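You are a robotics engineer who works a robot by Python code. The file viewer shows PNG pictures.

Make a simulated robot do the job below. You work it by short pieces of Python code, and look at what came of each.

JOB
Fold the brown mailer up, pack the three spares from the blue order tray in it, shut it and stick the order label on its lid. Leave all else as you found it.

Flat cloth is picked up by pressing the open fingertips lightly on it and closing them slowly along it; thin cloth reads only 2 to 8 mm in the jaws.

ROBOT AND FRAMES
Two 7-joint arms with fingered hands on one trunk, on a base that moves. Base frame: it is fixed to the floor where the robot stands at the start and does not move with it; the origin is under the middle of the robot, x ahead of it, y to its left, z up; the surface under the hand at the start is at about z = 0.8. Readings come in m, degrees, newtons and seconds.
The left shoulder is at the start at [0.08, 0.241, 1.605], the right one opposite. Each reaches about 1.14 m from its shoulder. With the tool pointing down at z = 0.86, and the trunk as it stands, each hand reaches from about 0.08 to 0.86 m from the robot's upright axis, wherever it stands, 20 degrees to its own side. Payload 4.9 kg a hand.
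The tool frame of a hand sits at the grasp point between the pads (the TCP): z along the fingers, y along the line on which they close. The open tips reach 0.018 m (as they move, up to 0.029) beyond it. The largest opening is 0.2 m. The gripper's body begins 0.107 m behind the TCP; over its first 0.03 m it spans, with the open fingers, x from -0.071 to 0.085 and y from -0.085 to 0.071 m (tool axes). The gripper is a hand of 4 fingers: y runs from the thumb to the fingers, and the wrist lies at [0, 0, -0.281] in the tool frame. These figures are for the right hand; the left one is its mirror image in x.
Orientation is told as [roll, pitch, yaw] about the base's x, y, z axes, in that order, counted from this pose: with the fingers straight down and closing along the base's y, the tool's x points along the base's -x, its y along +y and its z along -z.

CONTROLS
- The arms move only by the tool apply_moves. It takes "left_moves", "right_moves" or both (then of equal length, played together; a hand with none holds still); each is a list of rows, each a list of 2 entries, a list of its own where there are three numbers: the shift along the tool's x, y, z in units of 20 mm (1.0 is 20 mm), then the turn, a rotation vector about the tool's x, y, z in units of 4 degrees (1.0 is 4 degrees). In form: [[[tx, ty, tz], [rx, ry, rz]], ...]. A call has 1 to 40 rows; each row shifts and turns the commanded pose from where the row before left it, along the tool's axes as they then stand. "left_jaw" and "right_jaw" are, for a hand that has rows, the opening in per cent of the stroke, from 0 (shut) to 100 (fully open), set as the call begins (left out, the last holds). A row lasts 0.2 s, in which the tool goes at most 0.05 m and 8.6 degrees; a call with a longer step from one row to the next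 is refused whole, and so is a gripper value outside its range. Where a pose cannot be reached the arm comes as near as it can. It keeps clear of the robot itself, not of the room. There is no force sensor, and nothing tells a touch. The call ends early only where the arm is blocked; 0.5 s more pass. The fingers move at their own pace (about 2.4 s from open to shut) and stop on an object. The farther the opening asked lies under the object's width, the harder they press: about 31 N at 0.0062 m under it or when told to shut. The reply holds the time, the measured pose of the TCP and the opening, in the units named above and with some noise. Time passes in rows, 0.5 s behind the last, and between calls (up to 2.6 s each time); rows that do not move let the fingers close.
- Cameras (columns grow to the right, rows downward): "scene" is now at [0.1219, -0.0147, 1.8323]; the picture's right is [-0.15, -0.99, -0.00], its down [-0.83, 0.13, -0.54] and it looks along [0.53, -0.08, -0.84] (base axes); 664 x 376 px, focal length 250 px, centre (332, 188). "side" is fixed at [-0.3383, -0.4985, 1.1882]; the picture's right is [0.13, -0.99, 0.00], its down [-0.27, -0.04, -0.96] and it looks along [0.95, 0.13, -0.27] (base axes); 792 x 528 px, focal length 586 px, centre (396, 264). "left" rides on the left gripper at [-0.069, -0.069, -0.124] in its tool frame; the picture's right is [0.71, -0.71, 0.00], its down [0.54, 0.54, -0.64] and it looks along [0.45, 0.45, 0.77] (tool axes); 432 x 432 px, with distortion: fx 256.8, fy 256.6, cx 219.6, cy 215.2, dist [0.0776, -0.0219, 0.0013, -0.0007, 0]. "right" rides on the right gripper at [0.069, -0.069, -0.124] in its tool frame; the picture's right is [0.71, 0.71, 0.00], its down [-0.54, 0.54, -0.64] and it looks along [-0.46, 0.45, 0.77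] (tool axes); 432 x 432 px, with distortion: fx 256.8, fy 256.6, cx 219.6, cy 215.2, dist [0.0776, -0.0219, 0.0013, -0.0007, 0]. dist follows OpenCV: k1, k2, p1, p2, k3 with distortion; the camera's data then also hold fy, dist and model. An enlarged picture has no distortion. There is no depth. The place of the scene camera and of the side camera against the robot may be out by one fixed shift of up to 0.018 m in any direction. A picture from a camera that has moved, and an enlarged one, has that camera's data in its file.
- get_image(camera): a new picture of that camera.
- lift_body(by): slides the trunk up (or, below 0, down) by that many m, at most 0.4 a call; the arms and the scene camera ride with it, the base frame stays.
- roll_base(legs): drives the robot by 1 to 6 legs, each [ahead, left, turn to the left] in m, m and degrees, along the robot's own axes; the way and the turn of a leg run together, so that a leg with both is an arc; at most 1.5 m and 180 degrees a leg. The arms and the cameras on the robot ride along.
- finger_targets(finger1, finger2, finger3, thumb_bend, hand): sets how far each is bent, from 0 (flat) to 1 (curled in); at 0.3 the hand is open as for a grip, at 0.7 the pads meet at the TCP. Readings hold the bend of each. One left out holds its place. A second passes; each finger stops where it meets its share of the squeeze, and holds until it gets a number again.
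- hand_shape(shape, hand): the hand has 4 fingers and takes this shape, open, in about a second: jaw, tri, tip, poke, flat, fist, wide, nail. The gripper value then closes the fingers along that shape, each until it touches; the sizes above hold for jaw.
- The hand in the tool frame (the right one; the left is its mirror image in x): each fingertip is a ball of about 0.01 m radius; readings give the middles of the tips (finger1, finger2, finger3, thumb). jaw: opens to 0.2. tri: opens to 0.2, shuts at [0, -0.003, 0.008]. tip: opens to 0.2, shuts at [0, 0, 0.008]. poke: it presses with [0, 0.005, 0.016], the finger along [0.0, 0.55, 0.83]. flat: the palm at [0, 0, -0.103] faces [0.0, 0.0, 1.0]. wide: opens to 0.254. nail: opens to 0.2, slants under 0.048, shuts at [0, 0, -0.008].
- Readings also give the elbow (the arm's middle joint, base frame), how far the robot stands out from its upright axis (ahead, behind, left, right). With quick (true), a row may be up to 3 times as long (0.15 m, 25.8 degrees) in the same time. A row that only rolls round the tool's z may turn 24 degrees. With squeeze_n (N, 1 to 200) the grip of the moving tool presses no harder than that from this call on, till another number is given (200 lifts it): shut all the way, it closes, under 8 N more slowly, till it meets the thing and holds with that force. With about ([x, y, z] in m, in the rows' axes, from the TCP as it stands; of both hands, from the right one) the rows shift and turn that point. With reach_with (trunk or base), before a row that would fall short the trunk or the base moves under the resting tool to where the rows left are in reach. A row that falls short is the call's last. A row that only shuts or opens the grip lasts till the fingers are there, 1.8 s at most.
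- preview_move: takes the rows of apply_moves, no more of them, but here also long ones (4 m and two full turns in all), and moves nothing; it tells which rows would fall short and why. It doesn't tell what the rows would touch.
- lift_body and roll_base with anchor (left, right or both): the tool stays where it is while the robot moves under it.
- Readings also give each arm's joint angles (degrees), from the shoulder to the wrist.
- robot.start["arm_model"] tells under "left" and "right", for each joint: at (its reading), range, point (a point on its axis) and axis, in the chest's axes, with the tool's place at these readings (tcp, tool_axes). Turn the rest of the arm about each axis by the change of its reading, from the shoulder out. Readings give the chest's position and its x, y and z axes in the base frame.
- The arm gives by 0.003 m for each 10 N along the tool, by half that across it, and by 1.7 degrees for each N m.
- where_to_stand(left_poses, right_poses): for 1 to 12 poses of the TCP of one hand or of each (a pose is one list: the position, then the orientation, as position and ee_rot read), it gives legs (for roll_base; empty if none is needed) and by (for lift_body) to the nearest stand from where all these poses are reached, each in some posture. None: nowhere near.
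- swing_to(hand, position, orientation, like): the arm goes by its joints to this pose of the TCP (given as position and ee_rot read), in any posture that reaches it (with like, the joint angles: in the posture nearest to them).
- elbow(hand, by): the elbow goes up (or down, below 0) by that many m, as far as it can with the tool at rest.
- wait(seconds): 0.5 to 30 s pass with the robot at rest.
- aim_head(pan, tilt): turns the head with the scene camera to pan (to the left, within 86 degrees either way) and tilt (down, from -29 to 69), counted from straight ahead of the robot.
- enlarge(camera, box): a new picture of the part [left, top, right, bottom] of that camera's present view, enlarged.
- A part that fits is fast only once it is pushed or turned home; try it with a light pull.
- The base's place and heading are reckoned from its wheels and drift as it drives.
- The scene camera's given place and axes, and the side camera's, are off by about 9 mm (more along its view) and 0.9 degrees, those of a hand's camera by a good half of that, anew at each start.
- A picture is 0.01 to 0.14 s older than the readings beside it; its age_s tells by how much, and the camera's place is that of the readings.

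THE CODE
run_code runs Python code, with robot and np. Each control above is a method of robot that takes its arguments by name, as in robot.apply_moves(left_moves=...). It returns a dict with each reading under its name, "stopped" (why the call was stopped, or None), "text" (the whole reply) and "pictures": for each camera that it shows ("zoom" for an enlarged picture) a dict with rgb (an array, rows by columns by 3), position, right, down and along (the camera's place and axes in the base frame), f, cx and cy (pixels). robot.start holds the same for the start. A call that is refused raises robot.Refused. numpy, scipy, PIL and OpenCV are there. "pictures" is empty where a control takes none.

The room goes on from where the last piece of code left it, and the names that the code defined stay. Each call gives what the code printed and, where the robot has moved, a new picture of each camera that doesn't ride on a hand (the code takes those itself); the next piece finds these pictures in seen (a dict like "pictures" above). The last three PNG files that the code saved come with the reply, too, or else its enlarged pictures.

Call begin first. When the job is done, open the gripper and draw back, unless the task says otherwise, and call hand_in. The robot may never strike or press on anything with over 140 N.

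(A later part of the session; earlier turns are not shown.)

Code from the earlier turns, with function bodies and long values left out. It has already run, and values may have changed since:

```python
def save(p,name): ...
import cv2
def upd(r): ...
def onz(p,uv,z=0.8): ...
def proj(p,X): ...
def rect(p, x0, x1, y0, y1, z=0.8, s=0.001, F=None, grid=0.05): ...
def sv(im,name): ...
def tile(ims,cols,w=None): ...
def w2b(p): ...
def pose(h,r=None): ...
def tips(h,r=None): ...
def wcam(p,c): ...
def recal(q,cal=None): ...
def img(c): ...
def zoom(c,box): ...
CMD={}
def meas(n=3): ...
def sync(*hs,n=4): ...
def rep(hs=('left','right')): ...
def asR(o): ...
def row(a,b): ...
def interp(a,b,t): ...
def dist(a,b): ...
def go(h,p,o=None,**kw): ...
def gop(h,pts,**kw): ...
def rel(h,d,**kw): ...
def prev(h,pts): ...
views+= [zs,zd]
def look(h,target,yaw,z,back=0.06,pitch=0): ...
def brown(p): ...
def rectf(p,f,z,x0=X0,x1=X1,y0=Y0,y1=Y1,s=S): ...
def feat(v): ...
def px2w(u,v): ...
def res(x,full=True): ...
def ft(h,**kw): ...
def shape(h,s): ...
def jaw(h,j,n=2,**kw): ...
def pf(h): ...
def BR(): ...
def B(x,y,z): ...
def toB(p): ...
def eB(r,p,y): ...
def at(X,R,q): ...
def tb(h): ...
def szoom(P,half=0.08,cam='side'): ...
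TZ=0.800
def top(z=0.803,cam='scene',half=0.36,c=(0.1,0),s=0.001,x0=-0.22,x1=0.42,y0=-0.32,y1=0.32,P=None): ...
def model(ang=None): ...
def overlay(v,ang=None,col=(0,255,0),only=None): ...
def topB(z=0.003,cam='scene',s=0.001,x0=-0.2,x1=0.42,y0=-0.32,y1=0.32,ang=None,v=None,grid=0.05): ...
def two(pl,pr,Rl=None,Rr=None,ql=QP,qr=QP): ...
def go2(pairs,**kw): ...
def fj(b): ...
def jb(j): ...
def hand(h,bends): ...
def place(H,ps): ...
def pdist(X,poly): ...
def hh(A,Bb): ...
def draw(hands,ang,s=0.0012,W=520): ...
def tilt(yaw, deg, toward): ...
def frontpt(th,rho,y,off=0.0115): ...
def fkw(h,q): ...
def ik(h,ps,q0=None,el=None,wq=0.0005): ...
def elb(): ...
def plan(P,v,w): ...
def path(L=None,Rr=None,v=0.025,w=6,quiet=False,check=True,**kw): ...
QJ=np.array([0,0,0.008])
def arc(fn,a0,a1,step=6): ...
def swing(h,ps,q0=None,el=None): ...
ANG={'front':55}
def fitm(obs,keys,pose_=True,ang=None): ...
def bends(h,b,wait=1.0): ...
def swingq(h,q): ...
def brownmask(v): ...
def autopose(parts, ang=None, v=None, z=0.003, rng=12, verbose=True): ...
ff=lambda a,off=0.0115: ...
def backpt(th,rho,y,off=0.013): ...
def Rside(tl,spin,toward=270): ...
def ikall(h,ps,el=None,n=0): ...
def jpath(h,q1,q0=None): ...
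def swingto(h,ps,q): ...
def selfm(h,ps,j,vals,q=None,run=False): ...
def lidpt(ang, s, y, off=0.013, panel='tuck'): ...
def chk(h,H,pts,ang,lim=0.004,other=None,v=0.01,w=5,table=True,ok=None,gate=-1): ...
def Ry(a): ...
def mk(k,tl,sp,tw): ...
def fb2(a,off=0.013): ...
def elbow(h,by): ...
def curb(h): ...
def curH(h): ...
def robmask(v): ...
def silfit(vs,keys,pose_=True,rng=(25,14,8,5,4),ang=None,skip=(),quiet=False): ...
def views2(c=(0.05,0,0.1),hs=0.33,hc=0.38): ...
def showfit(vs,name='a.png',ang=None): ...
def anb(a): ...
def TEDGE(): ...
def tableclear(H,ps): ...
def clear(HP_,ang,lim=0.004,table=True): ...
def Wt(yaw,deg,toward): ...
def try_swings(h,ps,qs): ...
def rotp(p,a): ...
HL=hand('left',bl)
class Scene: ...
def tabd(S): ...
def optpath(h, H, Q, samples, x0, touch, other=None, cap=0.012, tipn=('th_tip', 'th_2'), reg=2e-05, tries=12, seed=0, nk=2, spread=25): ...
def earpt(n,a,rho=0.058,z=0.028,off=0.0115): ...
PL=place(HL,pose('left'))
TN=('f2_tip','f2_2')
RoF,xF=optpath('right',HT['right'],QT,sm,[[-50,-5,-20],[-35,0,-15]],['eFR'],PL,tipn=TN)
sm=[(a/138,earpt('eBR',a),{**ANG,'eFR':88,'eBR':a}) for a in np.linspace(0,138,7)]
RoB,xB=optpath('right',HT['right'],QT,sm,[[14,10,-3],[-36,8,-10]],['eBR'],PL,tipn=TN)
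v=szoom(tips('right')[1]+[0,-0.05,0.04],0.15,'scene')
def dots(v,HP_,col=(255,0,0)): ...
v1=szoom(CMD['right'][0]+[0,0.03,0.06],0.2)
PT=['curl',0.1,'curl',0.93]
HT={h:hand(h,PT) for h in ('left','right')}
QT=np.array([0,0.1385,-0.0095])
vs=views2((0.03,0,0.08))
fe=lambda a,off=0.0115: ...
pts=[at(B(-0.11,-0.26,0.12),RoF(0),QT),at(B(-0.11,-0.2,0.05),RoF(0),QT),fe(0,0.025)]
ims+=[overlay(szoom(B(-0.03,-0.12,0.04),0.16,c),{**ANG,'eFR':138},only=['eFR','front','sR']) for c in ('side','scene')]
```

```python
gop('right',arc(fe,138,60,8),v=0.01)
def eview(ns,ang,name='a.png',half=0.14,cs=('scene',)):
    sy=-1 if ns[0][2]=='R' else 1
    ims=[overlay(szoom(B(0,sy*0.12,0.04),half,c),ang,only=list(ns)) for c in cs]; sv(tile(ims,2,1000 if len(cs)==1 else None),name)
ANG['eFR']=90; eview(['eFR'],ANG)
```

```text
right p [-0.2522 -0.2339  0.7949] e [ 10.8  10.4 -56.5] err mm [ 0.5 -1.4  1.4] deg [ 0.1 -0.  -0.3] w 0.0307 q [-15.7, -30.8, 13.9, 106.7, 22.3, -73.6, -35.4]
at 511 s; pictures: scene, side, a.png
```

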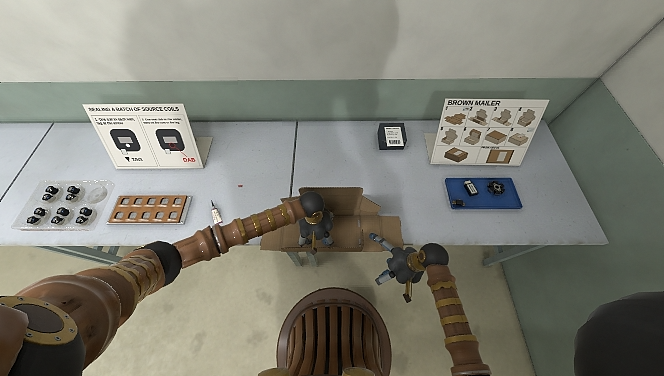

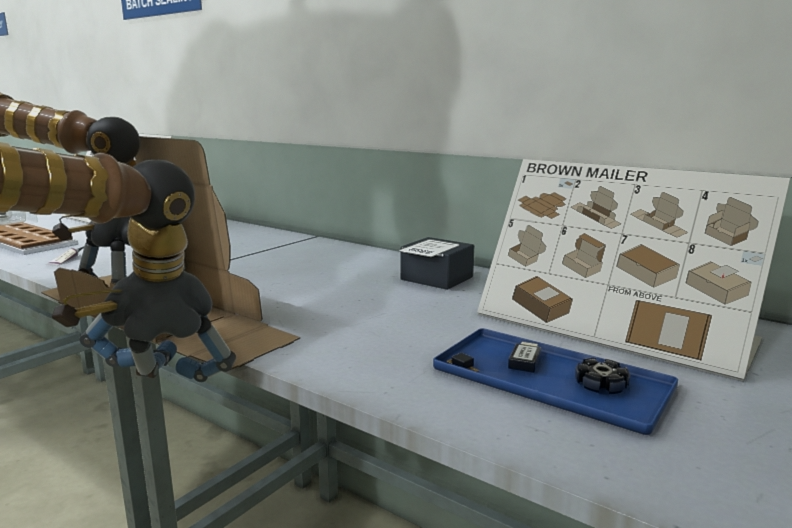

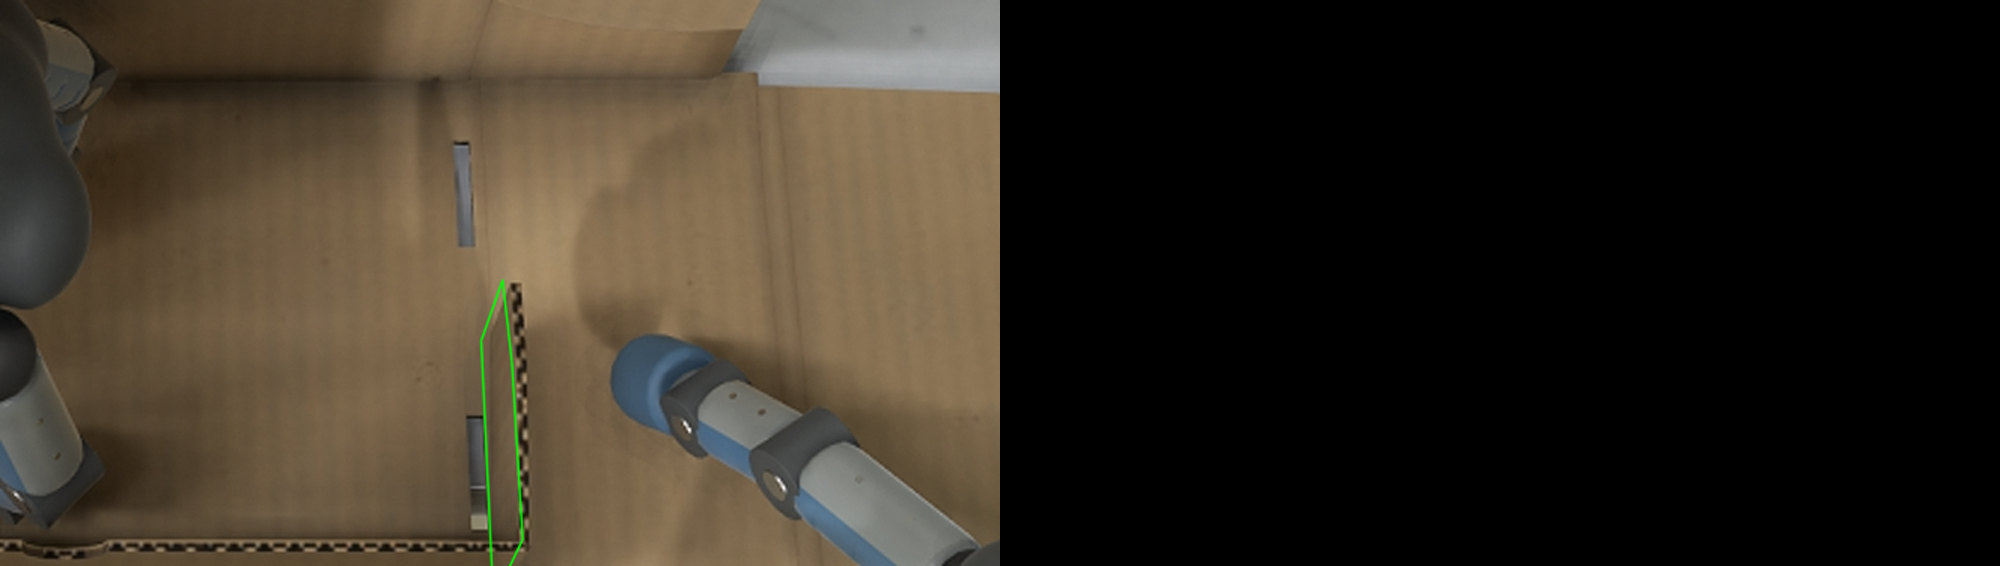

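```python
print(clear(place(HT['right'],fe(150)),{**ANG,'eFR':144},0.006))
gop('right',arc(fe,60,149,8),v=0.012); gop('right',arc(fe,149,60,8),v=0.015)
ANG['eFR']=93
fk_=lambda a,off=0.0115: at(earpt('eBR',a,off=off),RoB(max(a,0)/138),QT)
pts=[at(B(-0.04,-0.22,0.06),RoF(0.5),QT),at(B(0.06,-0.24,0.06),RoB(0),QT),at(B(0.105,-0.225,0.035),RoB(0),QT),fk_(0,0.025)]
chk('right',HT['right'],pts,ANG,lim=0.008,ok=(),other=PL)
print(clear(place(HT['right'],fk_(150)),{**ANG,'eBR':144},0.006))
gop('right',pts,v=0.02); elb()
eview(['eFR','eBR','back'],ANG,cs=('scene','side'),half=0.16)
```

```text
{'f2_1/eFR': 1, 'f2_2/eFR': -4, 'f2_tip/eFR': -4}
right p [-0.2457 -0.1676  0.8169] e [  0.9  16.  -49.4] err mm [1.  0.7 0.5] deg [-0.1  0.1 -0.2] w 0.0306 q [-20.8, -22.3, 9.8, 105.3, 18.0, -90.7, -31.1]
right p [-0.251  -0.2318  0.7944] e [ 10.7  10.5 -56.1] err mm [1.8 0.7 0.9] deg [0.1 0.1 0.2] w 0.0306 q [-15.6, -30.5, 13.8, 106.7, 22.3, -73.9, -35.7]
chk {} (151, 'f2_2', 'f1_1')
{'f2_1/eBR': 0, 'f2_2/eBR': -7, 'f2_tip/eBR': -7, 'palm/fR': -2}
right p [ 0.0294 -0.318   0.8119] e [ 2.5 15.6 17.2] err mm [-0.9  1.  -0.8] deg [-0.1 -0.   0.1] w 0.0306 q [-22.8, 22.9, 45.1, 61.3, -23.1, -92.7, -124.0]
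left elbow W [-0.304  0.4    1.221]
right elbow W [-0.278 -0.199  1.206]
at 523 s; pictures: scene, side, a.png
```

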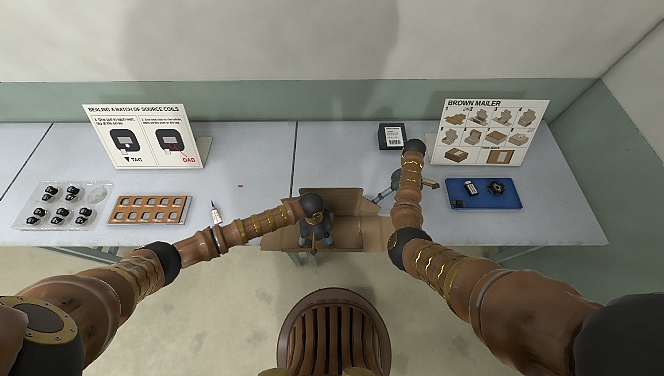

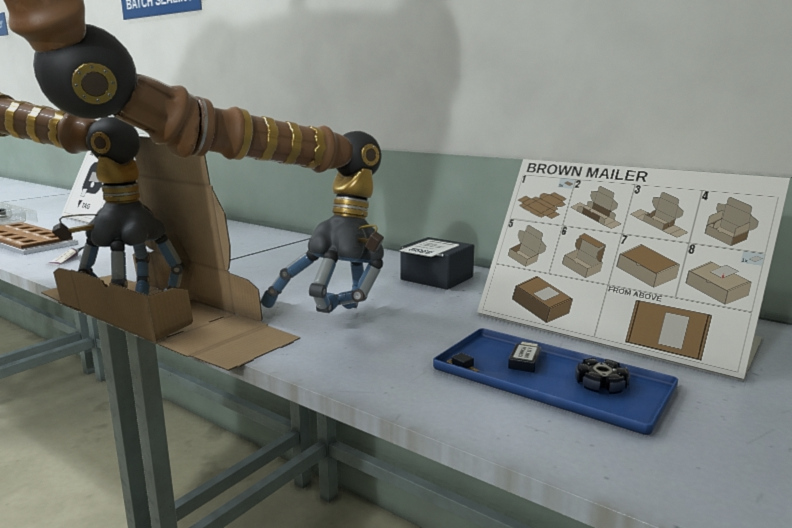

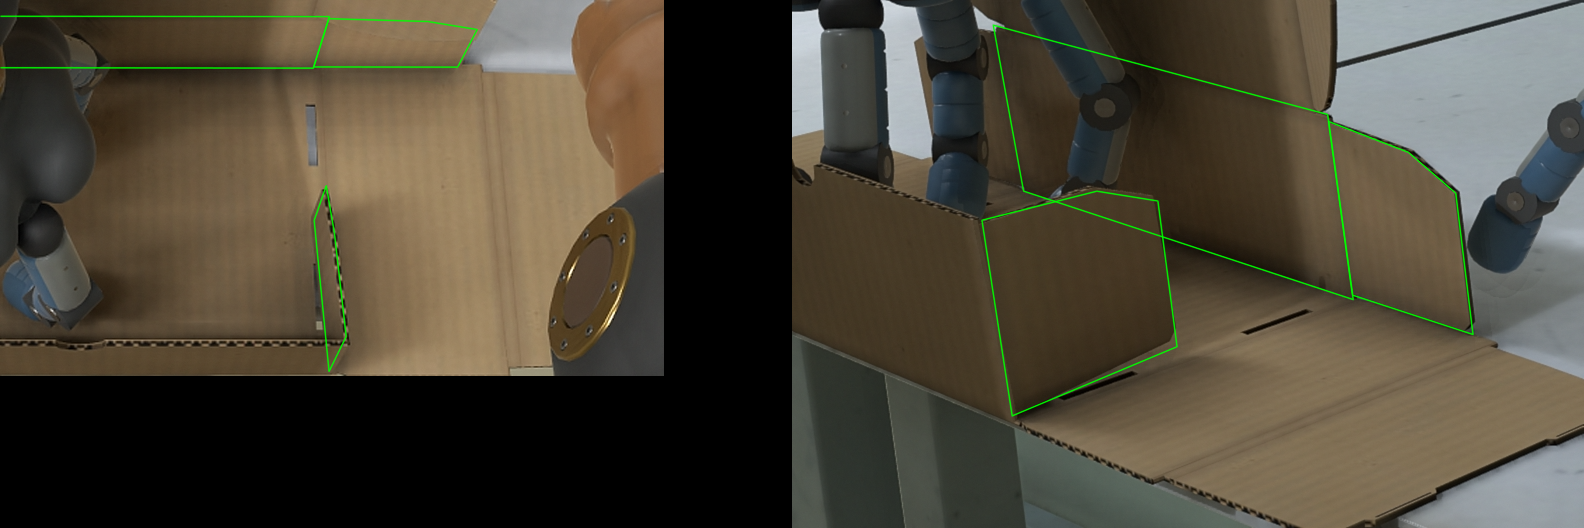

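```python
ANG['eFR']=94
gop('right',[fk_(0)]+arc(fk_,0,70,8),v=0.01); elb()
gop('right',arc(fk_,70,148,8),v=0.01); elb()
im1=overlay(szoom(B(0,-0.12,0.04),0.16,'scene'),{**ANG,'eBR':142},only=['eBR','eFR','back'])
gop('right',arc(fk_,148,60,8),v=0.015)
gop('right',[at(B(0.01,-0.24,0.06),RoB(0.5),QT)]); elb()
ANG['eBR']=93; vs=views2((0.03,0,0.08)); silfit(vs,['back','lid','fR'],rng=(10,6,4))
sv(tile([im1]+[overlay(szoom(B(0,-0.12,0.04),0.16,c),ANG,only=['eBR','eFR','back']) for c in ('scene','side')],2),'a.png')
```

```text
right p [-0.1077 -0.2934  0.815 ] e [  1.7  13.7 -10.7] err mm [ 1.3 -1.6  0.4] deg [-0.   0.2 -0.3] w 0.031 q [-39.6, -2.5, 45.5, 87.8, 4.4, -99.5, -85.9]
left elbow W [-0.307  0.396  1.221]
right elbow W [-0.453 -0.264  1.156]
right p [-0.1531 -0.1906  0.8144] e [  1.9  14.4 -37. ] err mm [1.3 0.8 0.1] deg [-0.  -0.  -0.1] w 0.0308 q [-40.9, -12.3, 30.9, 96.1, 17.9, -94.1, -43.8]
left elbow W [-0.304  0.397  1.219]
right elbow W [-0.511 -0.3    1.162]
right p [-0.0905 -0.3003  0.8152] e [ 2.  14.  -6.3] err mm [3.3 1.5 0.6] deg [0.3 0.3 0.1] w 0.0307 q [-39.0, 1.2, 48.0, 85.2, 0.2, -100.0, -93.4]
right p [-0.125  -0.3819  0.8472] e [ 2.2 13.4 -9.8] err mm [0.8 1.5 0.6] deg [ 0.4 -0.2  0. ] w 0.0307 q [-33.8, -2.8, 51.3, 92.4, 2.3, -104.2, -98.4]
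left elbow W [-0.304  0.397  1.219]
right elbow W [-0.456 -0.269  1.157]
fit o [-0.0981 -0.0045] yaw 0.41 {'front': 88, 'back': 87.5, 'lid': 10.6, 'fR': 20.9, 'eFR': 94, 'eBR': 93} n 160 med px 0.4
at 535 s; pictures: scene, side, a.png
```

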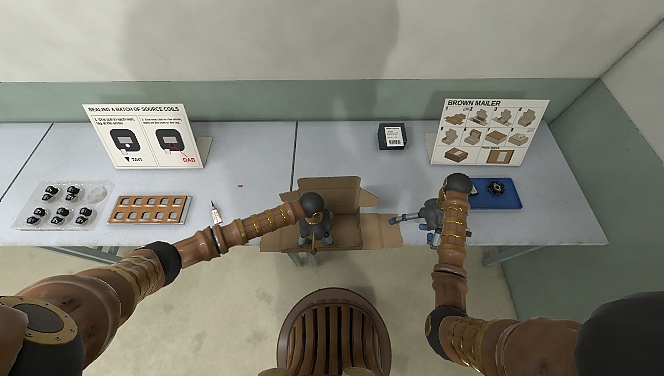

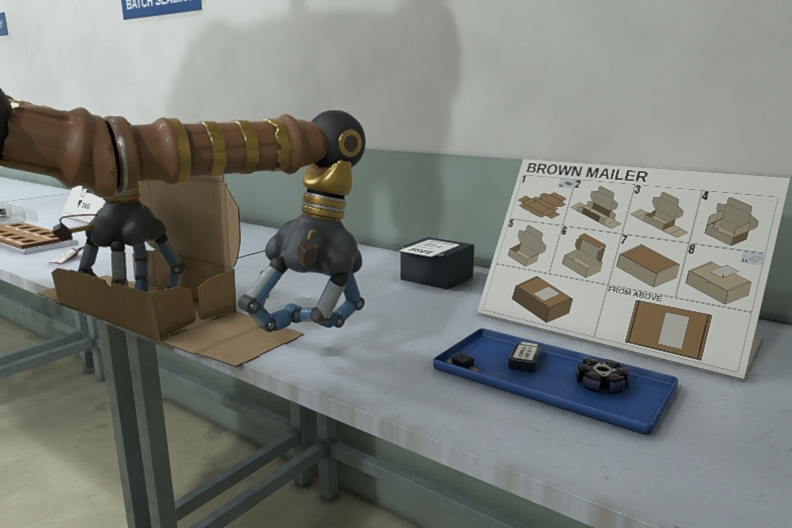

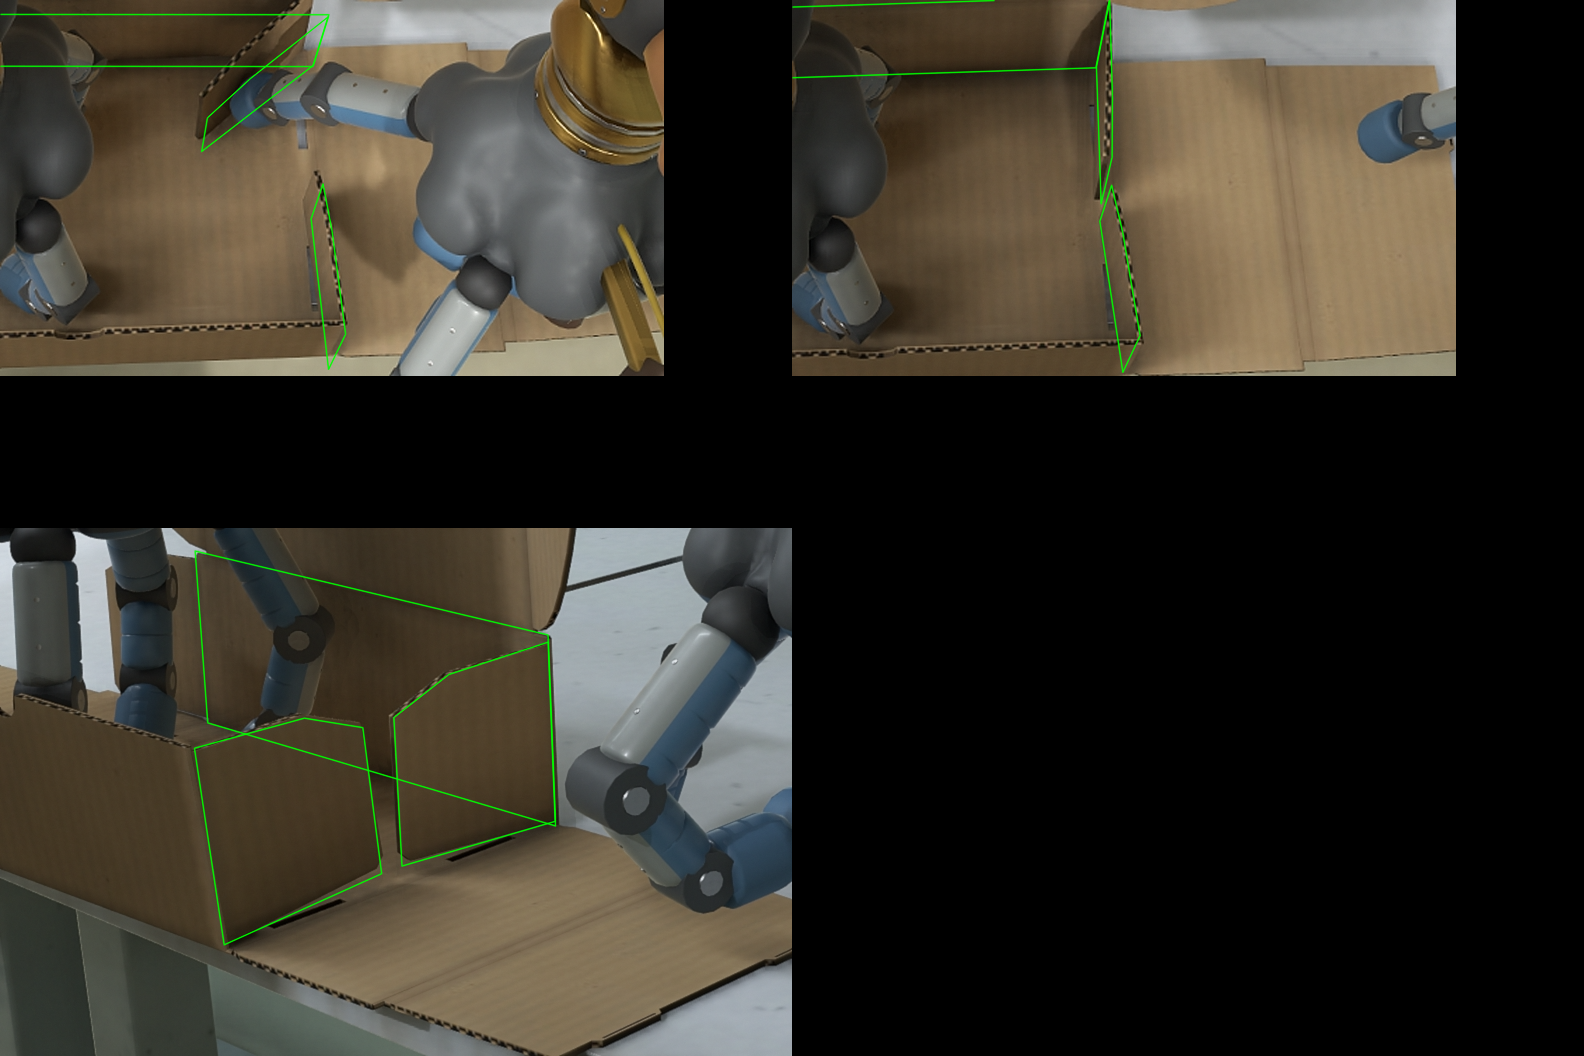

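```python
gop('right',[(B(-0.02,-0.4,0.13),eB(0,0,0))]); elb()
ANG.update(back=87,lid=0,fR=25); vs=views2((0.03,0,0.1)); silfit(vs,['back','lid','fR']); showfit(vs)
```

```text
right p [-0.1146 -0.4047  0.9279] e [-0.   0.1  0.4] err mm [ 0.6 -0.1 -2.1] deg [-0.   0.1 -0. ] w 0.0307 q [-38.6, -13.5, 51.4, 110.7, 10.7, -102.0, -101.2]
left elbow W [-0.304  0.397  1.219]
right elbow W [-0.521 -0.321  1.162]
fit o [-0.0979 -0.0039] yaw 0.37 {'front': 88, 'back': 87.3, 'lid': 1.7, 'fR': 26.2, 'eFR': 94, 'eBR': 93} n 226 med px 0.4
at 536 s; pictures: scene, side, a.png
```

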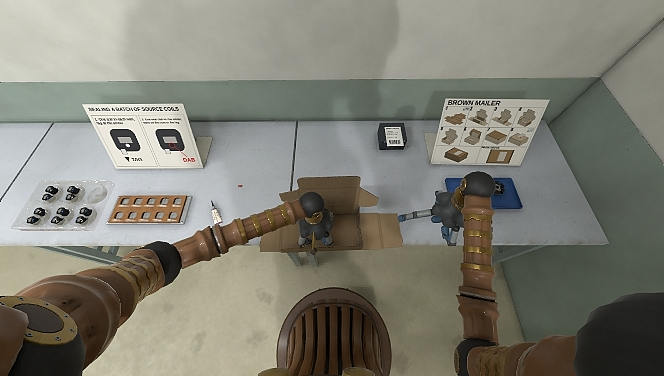

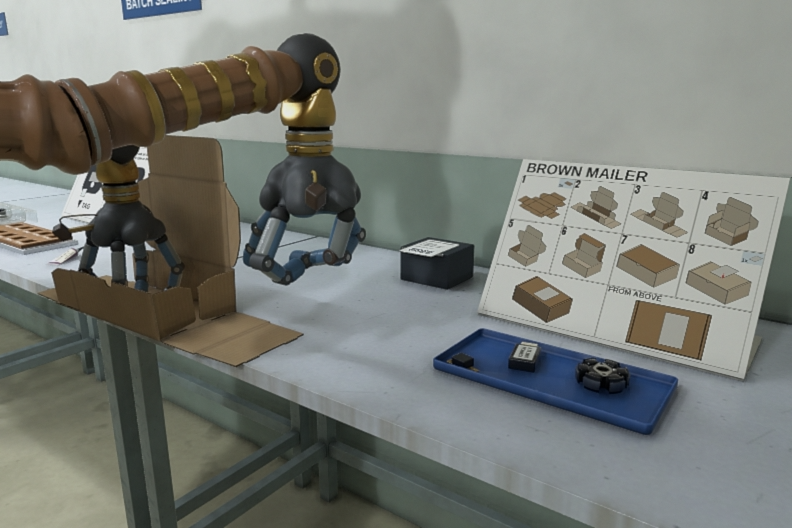

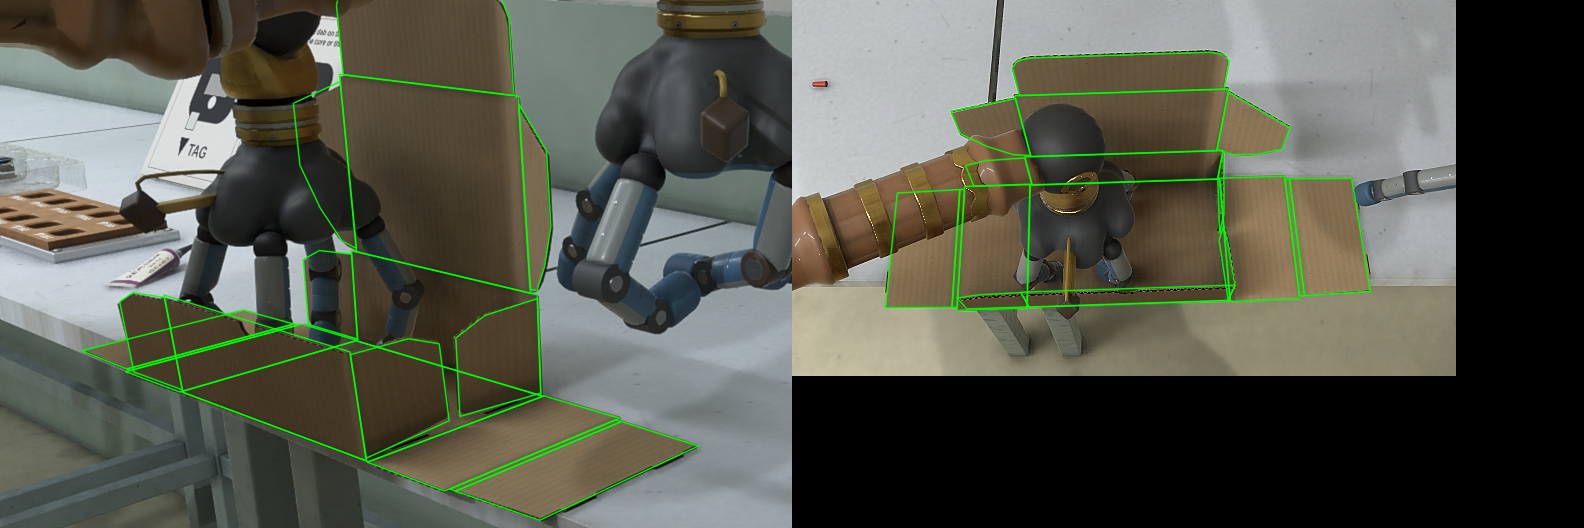

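```python
ANG['eBR']=94
Rl=CMD['left'][1]; p=CMD['left'][0]
pts=[(p+[0,0,0.02],Rl),(p+[-0.006,0,0.125],Rl),(B(-0.02,0.3,0.14),Rl)]
chk('left',HL,pts,ANG,lim=0.006,table=False)
gop('left',pts[:1],v=0.004,quiet=True); gop('left',pts[1:],v=0.02)
ps=(np.array([-0.03,0.36,1.0]),Wt(-180,20,150)); go('left',*ps); elb()
def toB_cfg(h,ps):
    s1=selfm(h,ps,1,(30,10)); qs=list(s1); q=s1[-1]
    for q0 in ([70,3,-50],[26,2,-5],[-20,2,43],[-70,-6,85],[-80,-24,87]):
        q2,e,E=ik(h,ps,q0=list(q0)+list(q[3:])); qs.append(q2); q=q2
    print([x.round(0).tolist() for x in qs]); try_swings(h,ps,qs)
toB_cfg('left',ps)
def pointer(h):
    shape(h,'jaw'); shape(h,'poke'); upd(robot.wait(seconds=1.0))
    ft(h,finger2=0.1); upd(robot.wait(seconds=0.5)); ft(h,thumb_bend=0.95); upd(robot.wait(seconds=1.0)); ft(h,finger2=0.1); upd(robot.wait(seconds=1.0)); pf(h)
pointer('left'); rep()
```

```text
chk {'f1_tip/floor': 4, 'f2_tip/floor': 4, 'f3_tip/floor': 4, 'th_tip/floor': 4, 'f1_0/front': 3, 'f1_1/front': 1, 'th_1/front': 5} 
left p [-0.1201  0.2986  0.9427] e [   0.1   -0.1 -136.7] err mm [-0.3  2.6  2.7] deg [-0.1  0.   0. ] w 0.0451 q [83.4, 57.9, -128.5, 117.5, 42.8, -77.0, 5.6]
left p [-0.0297  0.3627  1.0013] e [  10.1   17.5 -178.5] err mm [0.3 2.7 1.3] deg [ 0.2 -0.3 -0. ] w 0.0451 q [83.6, 75.8, -130.0, 117.5, 46.5, -45.2, -36.3]
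left elbow W [-0.384  0.654  1.468]
right elbow W [-0.518 -0.32   1.163]
[ 105.   44. -115.  116.   42.  -74.  -69.] [-0.51  0.54  1.27] [0.001 0.18 ]
[ 105.   43. -114.  116.   42.  -75.  -69.] [-0.5   0.53  1.27] [0.003 0.443]
[[105.0, 44.0, -115.0, 116.0, 42.0, -74.0, -69.0], [105.0, 43.0, -114.0, 116.0, 42.0, -75.0, -69.0], [67.0, -8.0, -37.0, 117.0, 13.0, -100.0, -116.0], [29.0, -6.0, -3.0, 117.0, 16.0, -99.0, -111.0], [-19.0, -8.0, 41.0, 117.0, 21.0, -97.0, -105.0], [-53.0, -19.0, 65.0, 117.0, 29.0, -91.0, -92.0], [-62.0, -27.0, 67.0, 117.0, 34.0, -86.0, -84.0]]
left [104.7, 46.5, -116.3, 117.3, 42.7, -71.7, -66.7] [-0.51  0.55  1.28]
left [103.6, 47.9, -116.8, 117.3, 43.0, -70.5, -65.3] [-0.5   0.55  1.29]
left [66.6, -8.0, -35.8, 117.2, 12.7, -100.3, -116.9] [-0.46  0.2   1.16]
left [31.5, -6.3, -4.2, 117.1, 16.1, -99.1, -112.1] [-0.47  0.23  1.16]
left [-16.8, -8.3, 39.5, 117.0, 20.8, -96.9, -105.7] [-0.49  0.27  1.16]
left [-51.7, -19.2, 64.5, 117.0, 29.6, -91.0, -92.8] [-0.52  0.36  1.18]
left [-60.8, -27.4, 66.5, 117.2, 34.3, -85.7, -84.6] [-0.53  0.42  1.2 ]
fingers [0.75, 0.11, 0.75, 0.95] [[-0.0345, 0.0003, -0.0389], [0.0, 0.1384, -0.0084], [0.0344, -0.0001, -0.0389], [0.0001, 0.0314, -0.0378]] 0.0313
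left p [-0.0303  0.3601  1.0006] e [  10.4   17.3 -178.3] err mm [-0.3  0.1  0.6] deg [-0.1 -0.1  0.1] w 0.0313 q [-60.8, -27.4, 66.5, 117.2, 34.3, -85.7, -84.6]
right p [-0.1134 -0.4038  0.9285] e [0.  0.1 0.3] err mm [ 1.9  0.8 -1.5] deg [-0.   0.1 -0.1] w 0.0306 q [-38.6, -13.4, 51.4, 110.6, 10.7, -102.0, -101.1]
at 573 s; pictures: scene, side
```

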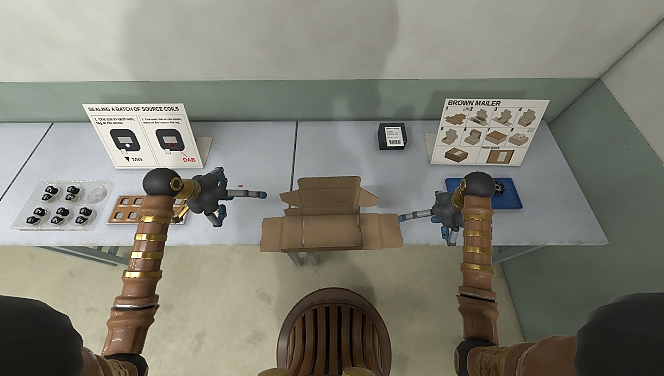

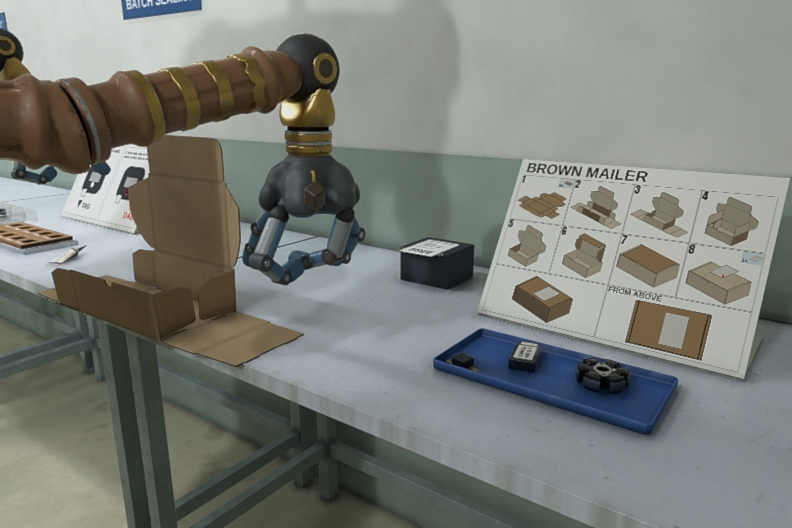

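```python
vs=views2((0.03,0,0.1)); silfit(vs,['back','lid','fR'],rng=(10,6,4))
shape('right','jaw'); upd(robot.wait(seconds=1)); bl=[0.58,0.52,0.52,0.58]; bends('right',bl)
HRh=hand('right',bl); Rr=eB(0,0,-45); pr=at(B(-0.004,-0.035,0.013),Rr,QJ)
pts=[(B(-0.03,-0.3,0.14),Rr),(B(-0.012,-0.035,0.13),Rr),(pr[0]+[0,0,0.012],Rr)]
chk('right',HRh,pts,ANG,lim=0.008,ok=())
gop('right',pts,v=0.02); go('right',pr[0]+[0,0,-0.008],v=0.003); tb('right'); elb()
vv=img('side'); save(zoom('side',[0,200,200,333]),'a.png')
sv(rect(views[0] if False else wcam(robot.start['pictures']['scene'],'scene'),-0.2,0.3,0.25,0.7,z=0.805,s=0.001),'b.png')
```

```text
fit o [-0.0981 -0.0043] yaw 0.42 {'front': 88, 'back': 87.4, 'lid': 1.6, 'fR': 26.3, 'eFR': 94, 'eBR': 94} n 297 med px 0.5
fingers [0.57, 0.52, 0.52, 0.57] [[0.0419, -0.0005, 0.0077], [0.0002, 0.0555, 0.0082], [-0.0549, -0.0001, 0.0082], [0.0002, -0.0416, 0.0085]] 0.0454
chk {'f2_1/fR': 3, 'f2_0/fR': 6, 'f3_0/fR': -2, 'f3_1/fR': -5} 
Traceback (most recent call last):
  File "code91", line 6, in <module>
    chk('right',HRh,pts,ANG,lim=0.008,ok=())
    ~~~^^^^^^^^^^^^^^^^^^^^^^^^^^^^^^^^^^^^^
  File "code62", line 11, in chk
    if bad or m[0]<4: raise RuntimeError('conflict %s %s'%(bad,m))
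                      ^^^^^^^^^^^^^^^^^^^^^^^^^^^^^^^^^^^^^^^^^^^^
RuntimeError: conflict {'f3_0/fR': -2, 'f3_1/fR': -5} (999,)
at 578 s; pictures: scene, side, 706_zoom.png, 708_zoom.png
```

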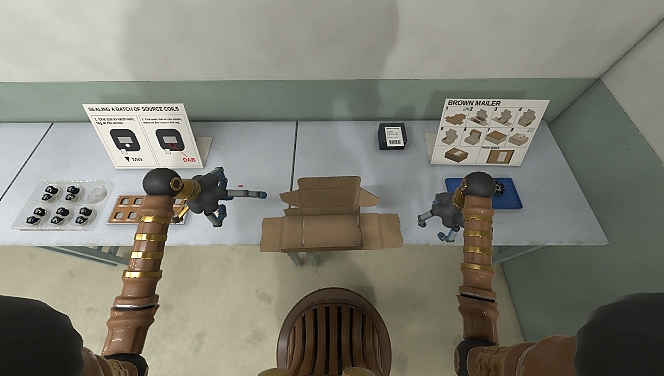

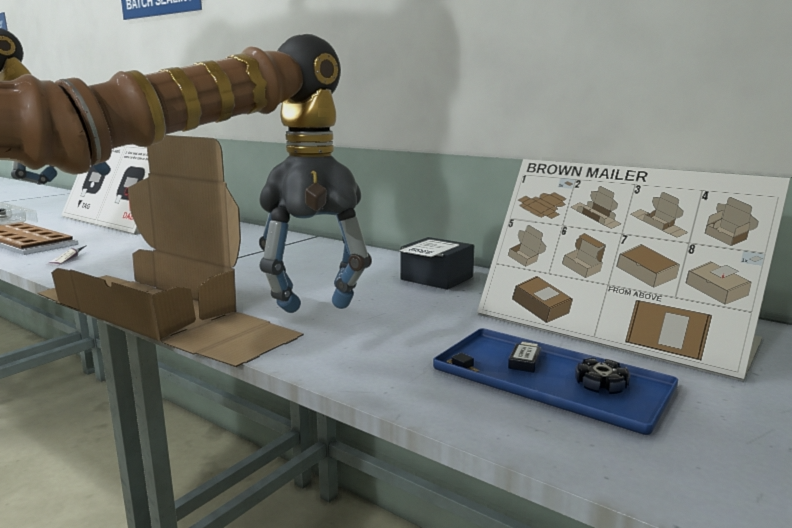

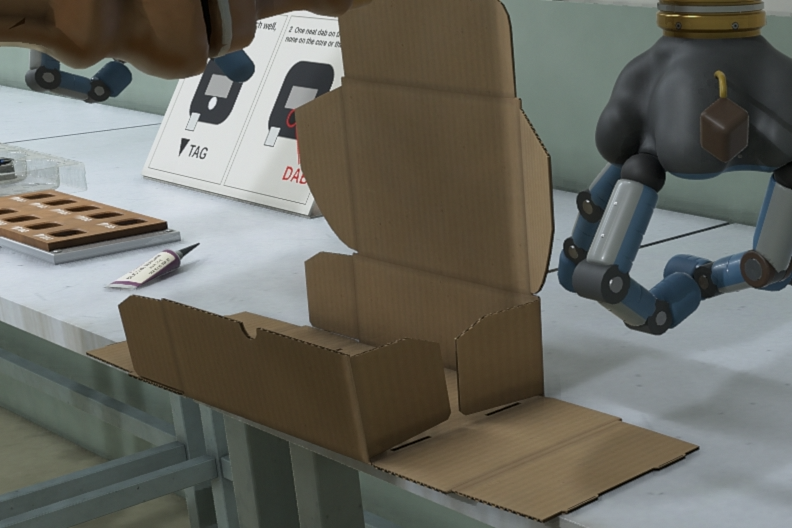

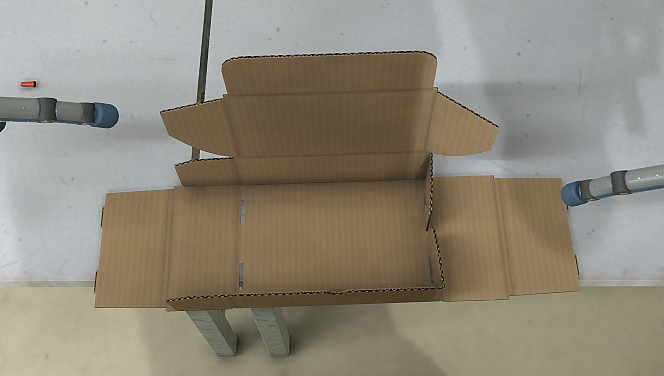

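```python
print('tube',onz(vs[0],(110,287),0.802),onz(vs[0],(140,288),0.802),onz(vs[0],(172,258),0.81),onz(vs[0],(199,243),0.812),'tray',onz(vs[0],(180,240),0.8),onz(vs[0],(55,265),0.8),'cap',onz(vs[1],(28,84),0.805))
pts=[(B(-0.05,-0.3,0.14),Rr),(B(-0.04,-0.05,0.14),Rr),(B(-0.008,-0.035,0.12),Rr),(pr[0]+[0,0,0.012],Rr)]
chk('right',HRh,pts,ANG,lim=0.008,ok=())
gop('right',pts,v=0.02); go('right',pr[0]+[0,0,-0.008],v=0.003); tb('right'); elb()
PR=place(HRh,pr)
def mir(R): return BR()@np.diag([1,-1,1.])@BR().T@R@np.diag([-1,1,1.])
feL=lambda a,off=0.0115: at(earpt('eFL',a,off=off),mir(RoF(max(a,0)/138)),QT)
fkL=lambda a,off=0.0115: at(earpt('eBL',a,off=off),mir(RoB(max(a,0)/138)),QT)
def lowest(H,ps,ymin=0.32):
    S_=place(H,ps)[0]; X=S_[:,:3]@BR().T+B(0,0,0); m=X[:,1]+S_[:,3]>ymin
    return round((X[m,2]-S_[m,3]-TZ).min(),3) if m.any() else None
for a in (0,40,80,120,149): print(a,clear(place(HT['left'],feL(a)),{**ANG,'eFL':a},0.004),hh(place(HT['left'],feL(a)),PR)[0],lowest(HT['left'],feL(a)),'|',clear(place(HT['left'],fkL(a)),{**ANG,'eFL':94,'eBL':a},0.004),hh(place(HT['left'],fkL(a)),PR)[0],lowest(HT['left'],fkL(a)))
```

```text
tube [-0.0599  0.4655  0.802 ] [-0.0447  0.4379  0.802 ] [0.0187 0.4962 0.81  ] [0.065 0.528 0.812] tray [0.0843 0.6066 0.8   ] [-0.0481  0.6061  0.8   ] cap [0.129  0.4022 0.805 ]
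chk {} 
right p [-0.1032 -0.0394  0.8323] e [ -0.4   0.2 -44.5] err mm [-1.3 -0.1 -0.7] deg [-0.1  0.4  0.1] w 0.0454 q [-37.3, -3.5, 7.0, 93.3, 0.4, -90.0, -16.2]
right p [-0.1012 -0.0385  0.8231] e [ -0.2   0.  -44.5] err mm [ 0.7  0.9 10.1] deg [-0.1  0.1  0.1] w 0.0446 q [-37.1, -3.1, 6.9, 91.4, 0.3, -88.4, -16.2]
right tips B mm [[-33.2, -3.7, 14.5], [35.5, 4.2, 15.4], [35.5, -73.0, 14.9], [-32.6, -64.2, 14.7]] [0.57, 0.52, 0.52, 0.57]
left elbow W [-0.523  0.423  1.201]
right elbow W [-0.461 -0.24   1.157]
0 {'f2_2/eFL': -1, 'f2_tip/eFL': -3} 142 -0.003 | {'f2_2/eBL': -2, 'f2_tip/eBL': -3} 136 0.036
40 {'f2_2/eFL': 0, 'f2_tip/eFL': -2} 134 0.009 | {'f2_2/eBL': -1, 'f2_tip/eBL': -2} 128 0.038
80 {'f2_2/eFL': 1, 'f2_tip/eFL': -1} 109 0.222 | {'f2_2/eBL': 1, 'f2_tip/eBL': -1} 103 0.049
120 {'f2_2/eFL': 2, 'f2_tip/eFL': 1} 73 None | {'f2_2/eBL': 2, 'f2_tip/eBL': 1} 67 None
149 {'f2_2/eFL': 2, 'f2_tip/eFL': 2} 46 None | {'f2_2/eBL': 2, 'f2_tip/eBL': 2} 40 None
at 586 s; pictures: scene, side
```

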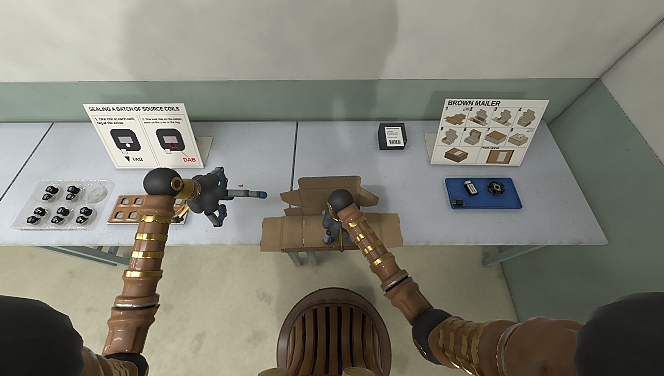

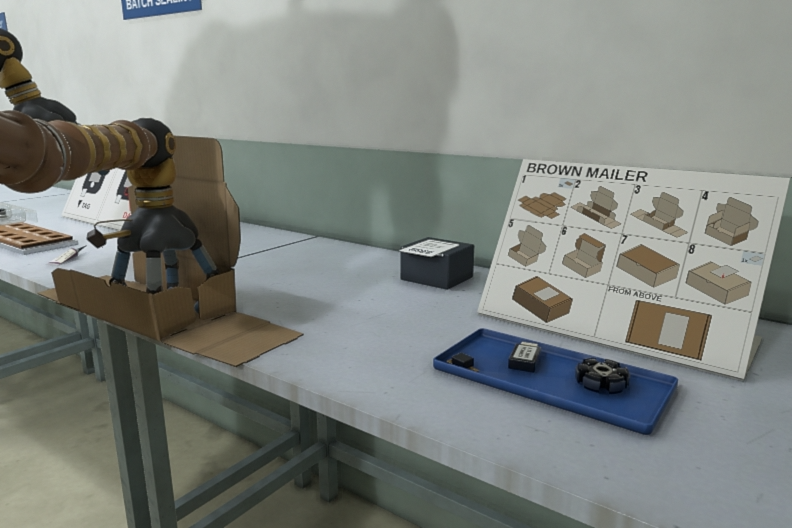

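```python
R0_=mir(RoF(0))
pts=[at(B(-0.06,0.26,0.15),R0_,QT),at(B(-0.11,0.24,0.1),R0_,QT),at(B(-0.11,0.2,0.05),R0_,QT),feL(0,0.025)]
chk('left',HT['left'],pts,ANG,lim=0.008,ok=(),other=PR)
gop('left',pts,v=0.02); elb()
gop('left',[feL(0)]+arc(feL,0,149,8),v=0.012)
ims=[overlay(szoom(B(0,0.12,0.04),0.16,'scene'),{**ANG,'eFL':142},only=['eFL','front','sL'])]
gop('left',arc(feL,149,60,8),v=0.015); elb()
ANG['eFL']=94
ims+=[overlay(szoom(B(0,0.12,0.04),0.16,'scene'),ANG,only=['eFL','front','sL'])]
sv(tile(ims,2),'a.png')
```

```text
chk {} (145, 'f2_tip', 'f1_1')
left p [-0.3153  0.2249  0.7744] e [  19.    -7.9 -119.3] err mm [ 0.  -1.4  0.1] deg [ 0.2 -0.  -0. ] w 0.0313 q [-12.2, -42.8, 10.8, 107.0, 27.6, -52.9, -36.3]
left elbow W [-0.735  0.308  1.252]
right elbow W [-0.461 -0.24   1.157]
left p [-0.2384  0.1592  0.8167] e [   1.3  -15.8 -131.7] err mm [ 1.  -0.2  0.3] deg [-0.1 -0.3  0.5] w 0.0312 q [-23.1, -22.9, 12.5, 105.4, 19.1, -89.8, -30.4]
left p [-0.245   0.2237  0.7937] e [  10.8  -10.3 -125. ] err mm [-0.9 -0.1  0.2] deg [ 0.  -0.1  0. ] w 0.0313 q [-17.7, -31.0, 15.8, 106.2, 23.3, -72.9, -34.8]
left elbow W [-0.649  0.311  1.202]
right elbow W [-0.459 -0.236  1.157]
at 601 s; pictures: scene, side, a.png
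```

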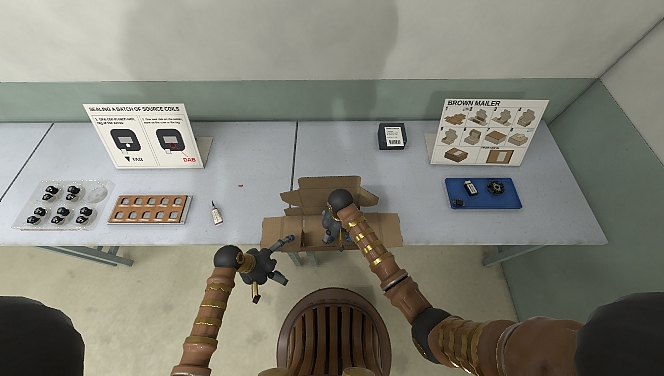

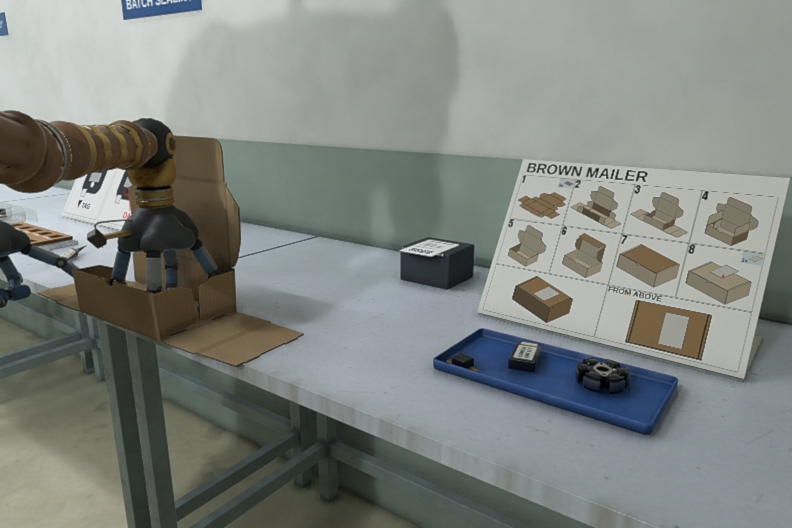

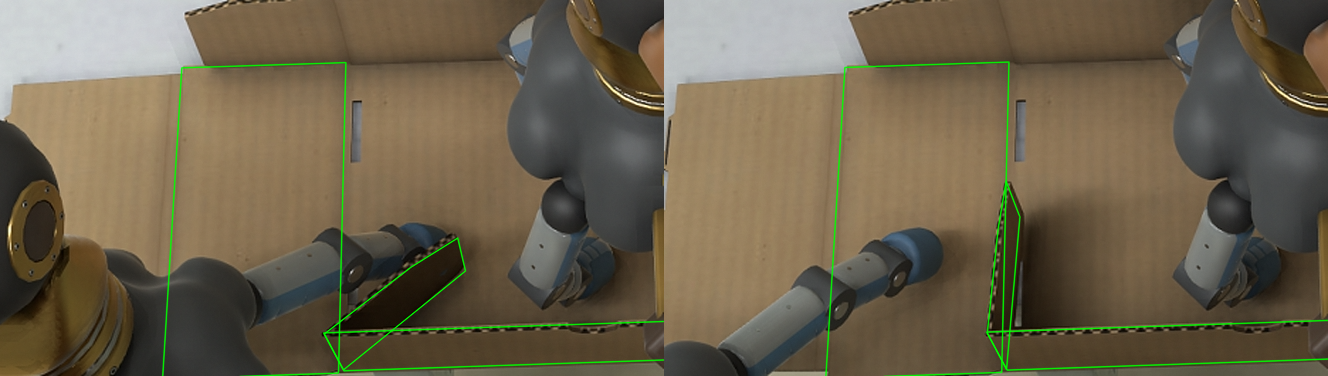

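```python
pts=[at(B(-0.04,0.22,0.06),mir(RoF(0.5)),QT),at(B(0.06,0.24,0.06),mir(RoB(0)),QT),at(B(0.105,0.225,0.035),mir(RoB(0)),QT),fkL(0,0.026)]
chk('left',HT['left'],pts,ANG,lim=0.008,ok=(),other=PR)
print([lowest(HT['left'],p) for p in pts])
gop('left',pts,v=0.02); elb()
gop('left',[fkL(0)]+arc(fkL,0,70,8),v=0.01); elb()
gop('left',arc(fkL,70,146,8),v=0.01)
ims=[overlay(szoom(B(0,0.12,0.04),0.16,'scene'),{**ANG,'eBL':142},only=['eBL','back','sL'])]
gop('left',arc(fkL,146,60,8),v=0.015)
gop('left',[at(B(0.0,0.25,0.06),mir(RoB(0.5)),QT)]); elb()
ANG['eBL']=94; vs=views2((0.03,0,0.1)); silfit(vs,['back','lid','fR'],rng=(14,10,6,4))
ims+=[overlay(szoom(B(0,0.12,0.04),0.16,'scene'),ANG,only=['eFL','eBL','front','sL','back'])]+[overlay(v,ANG) for v in vs]
sv(tile(ims,2),'a.png')
```

```text
chk {} (130, 'f2_2', 'f1_1')
[np.float64(0.033), np.float64(0.045), np.float64(0.02), np.float64(0.036)]
left p [0.0428 0.3038 0.8129] e [  2.7 -15.6 161.4] err mm [ 0.9 -0.3  0.2] deg [-0.   0.  -0.2] w 0.0313 q [-22.7, 25.0, 49.5, 60.0, -26.4, -91.6, -126.2]
left elbow W [-0.262  0.18   1.212]
right elbow W [-0.459 -0.236  1.157]
left p [-0.0992  0.2814  0.8143] e [   1.6  -13.7 -171. ] err mm [-0.2  1.6 -0.3] deg [ 0.1  0.2 -0.1] w 0.0313 q [-44.1, -2.9, 50.8, 87.8, 4.7, -99.3, -86.5]
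left elbow W [-0.44   0.256  1.159]
right elbow W [-0.456 -0.237  1.16 ]
left p [-0.1489  0.1839  0.8137] e [   1.9  -14.5 -144.7] err mm [-0.7  2.  -0.6] deg [-0.   0.1 -0.3] w 0.0312 q [-45.0, -13.1, 35.2, 95.7, 19.3, -93.7, -43.8]
left p [-0.0829  0.2896  0.8145] e [   1.9  -13.9 -175. ] err mm [ 0.9 -0.  -0.1] deg [-0.2  0.2 -0.1] w 0.0313 q [-44.3, 1.2, 55.1, 85.0, -0.2, -99.7, -94.4]
left p [-0.1235  0.3802  0.8467] e [   2.1  -13.7 -171.4] err mm [ 0.5 -1.5  0.1] deg [-0.3  0.1 -0. ] w 0.0312 q [-43.2, -4.7, 61.7, 92.7, 4.2, -104.1, -98.4]
left elbow W [-0.455  0.273  1.158]
right elbow W [-0.457 -0.235  1.158]
fit o [-0.0974 -0.0044] yaw 0.39 {'front': 88, 'back': 88.1, 'lid': 1.2, 'fR': 25.9, 'eFR': 94, 'eBR': 94, 'eFL': 94, 'eBL': 94} n 232 med px 0.4
at 620 s; pictures: scene, side, a.png
```

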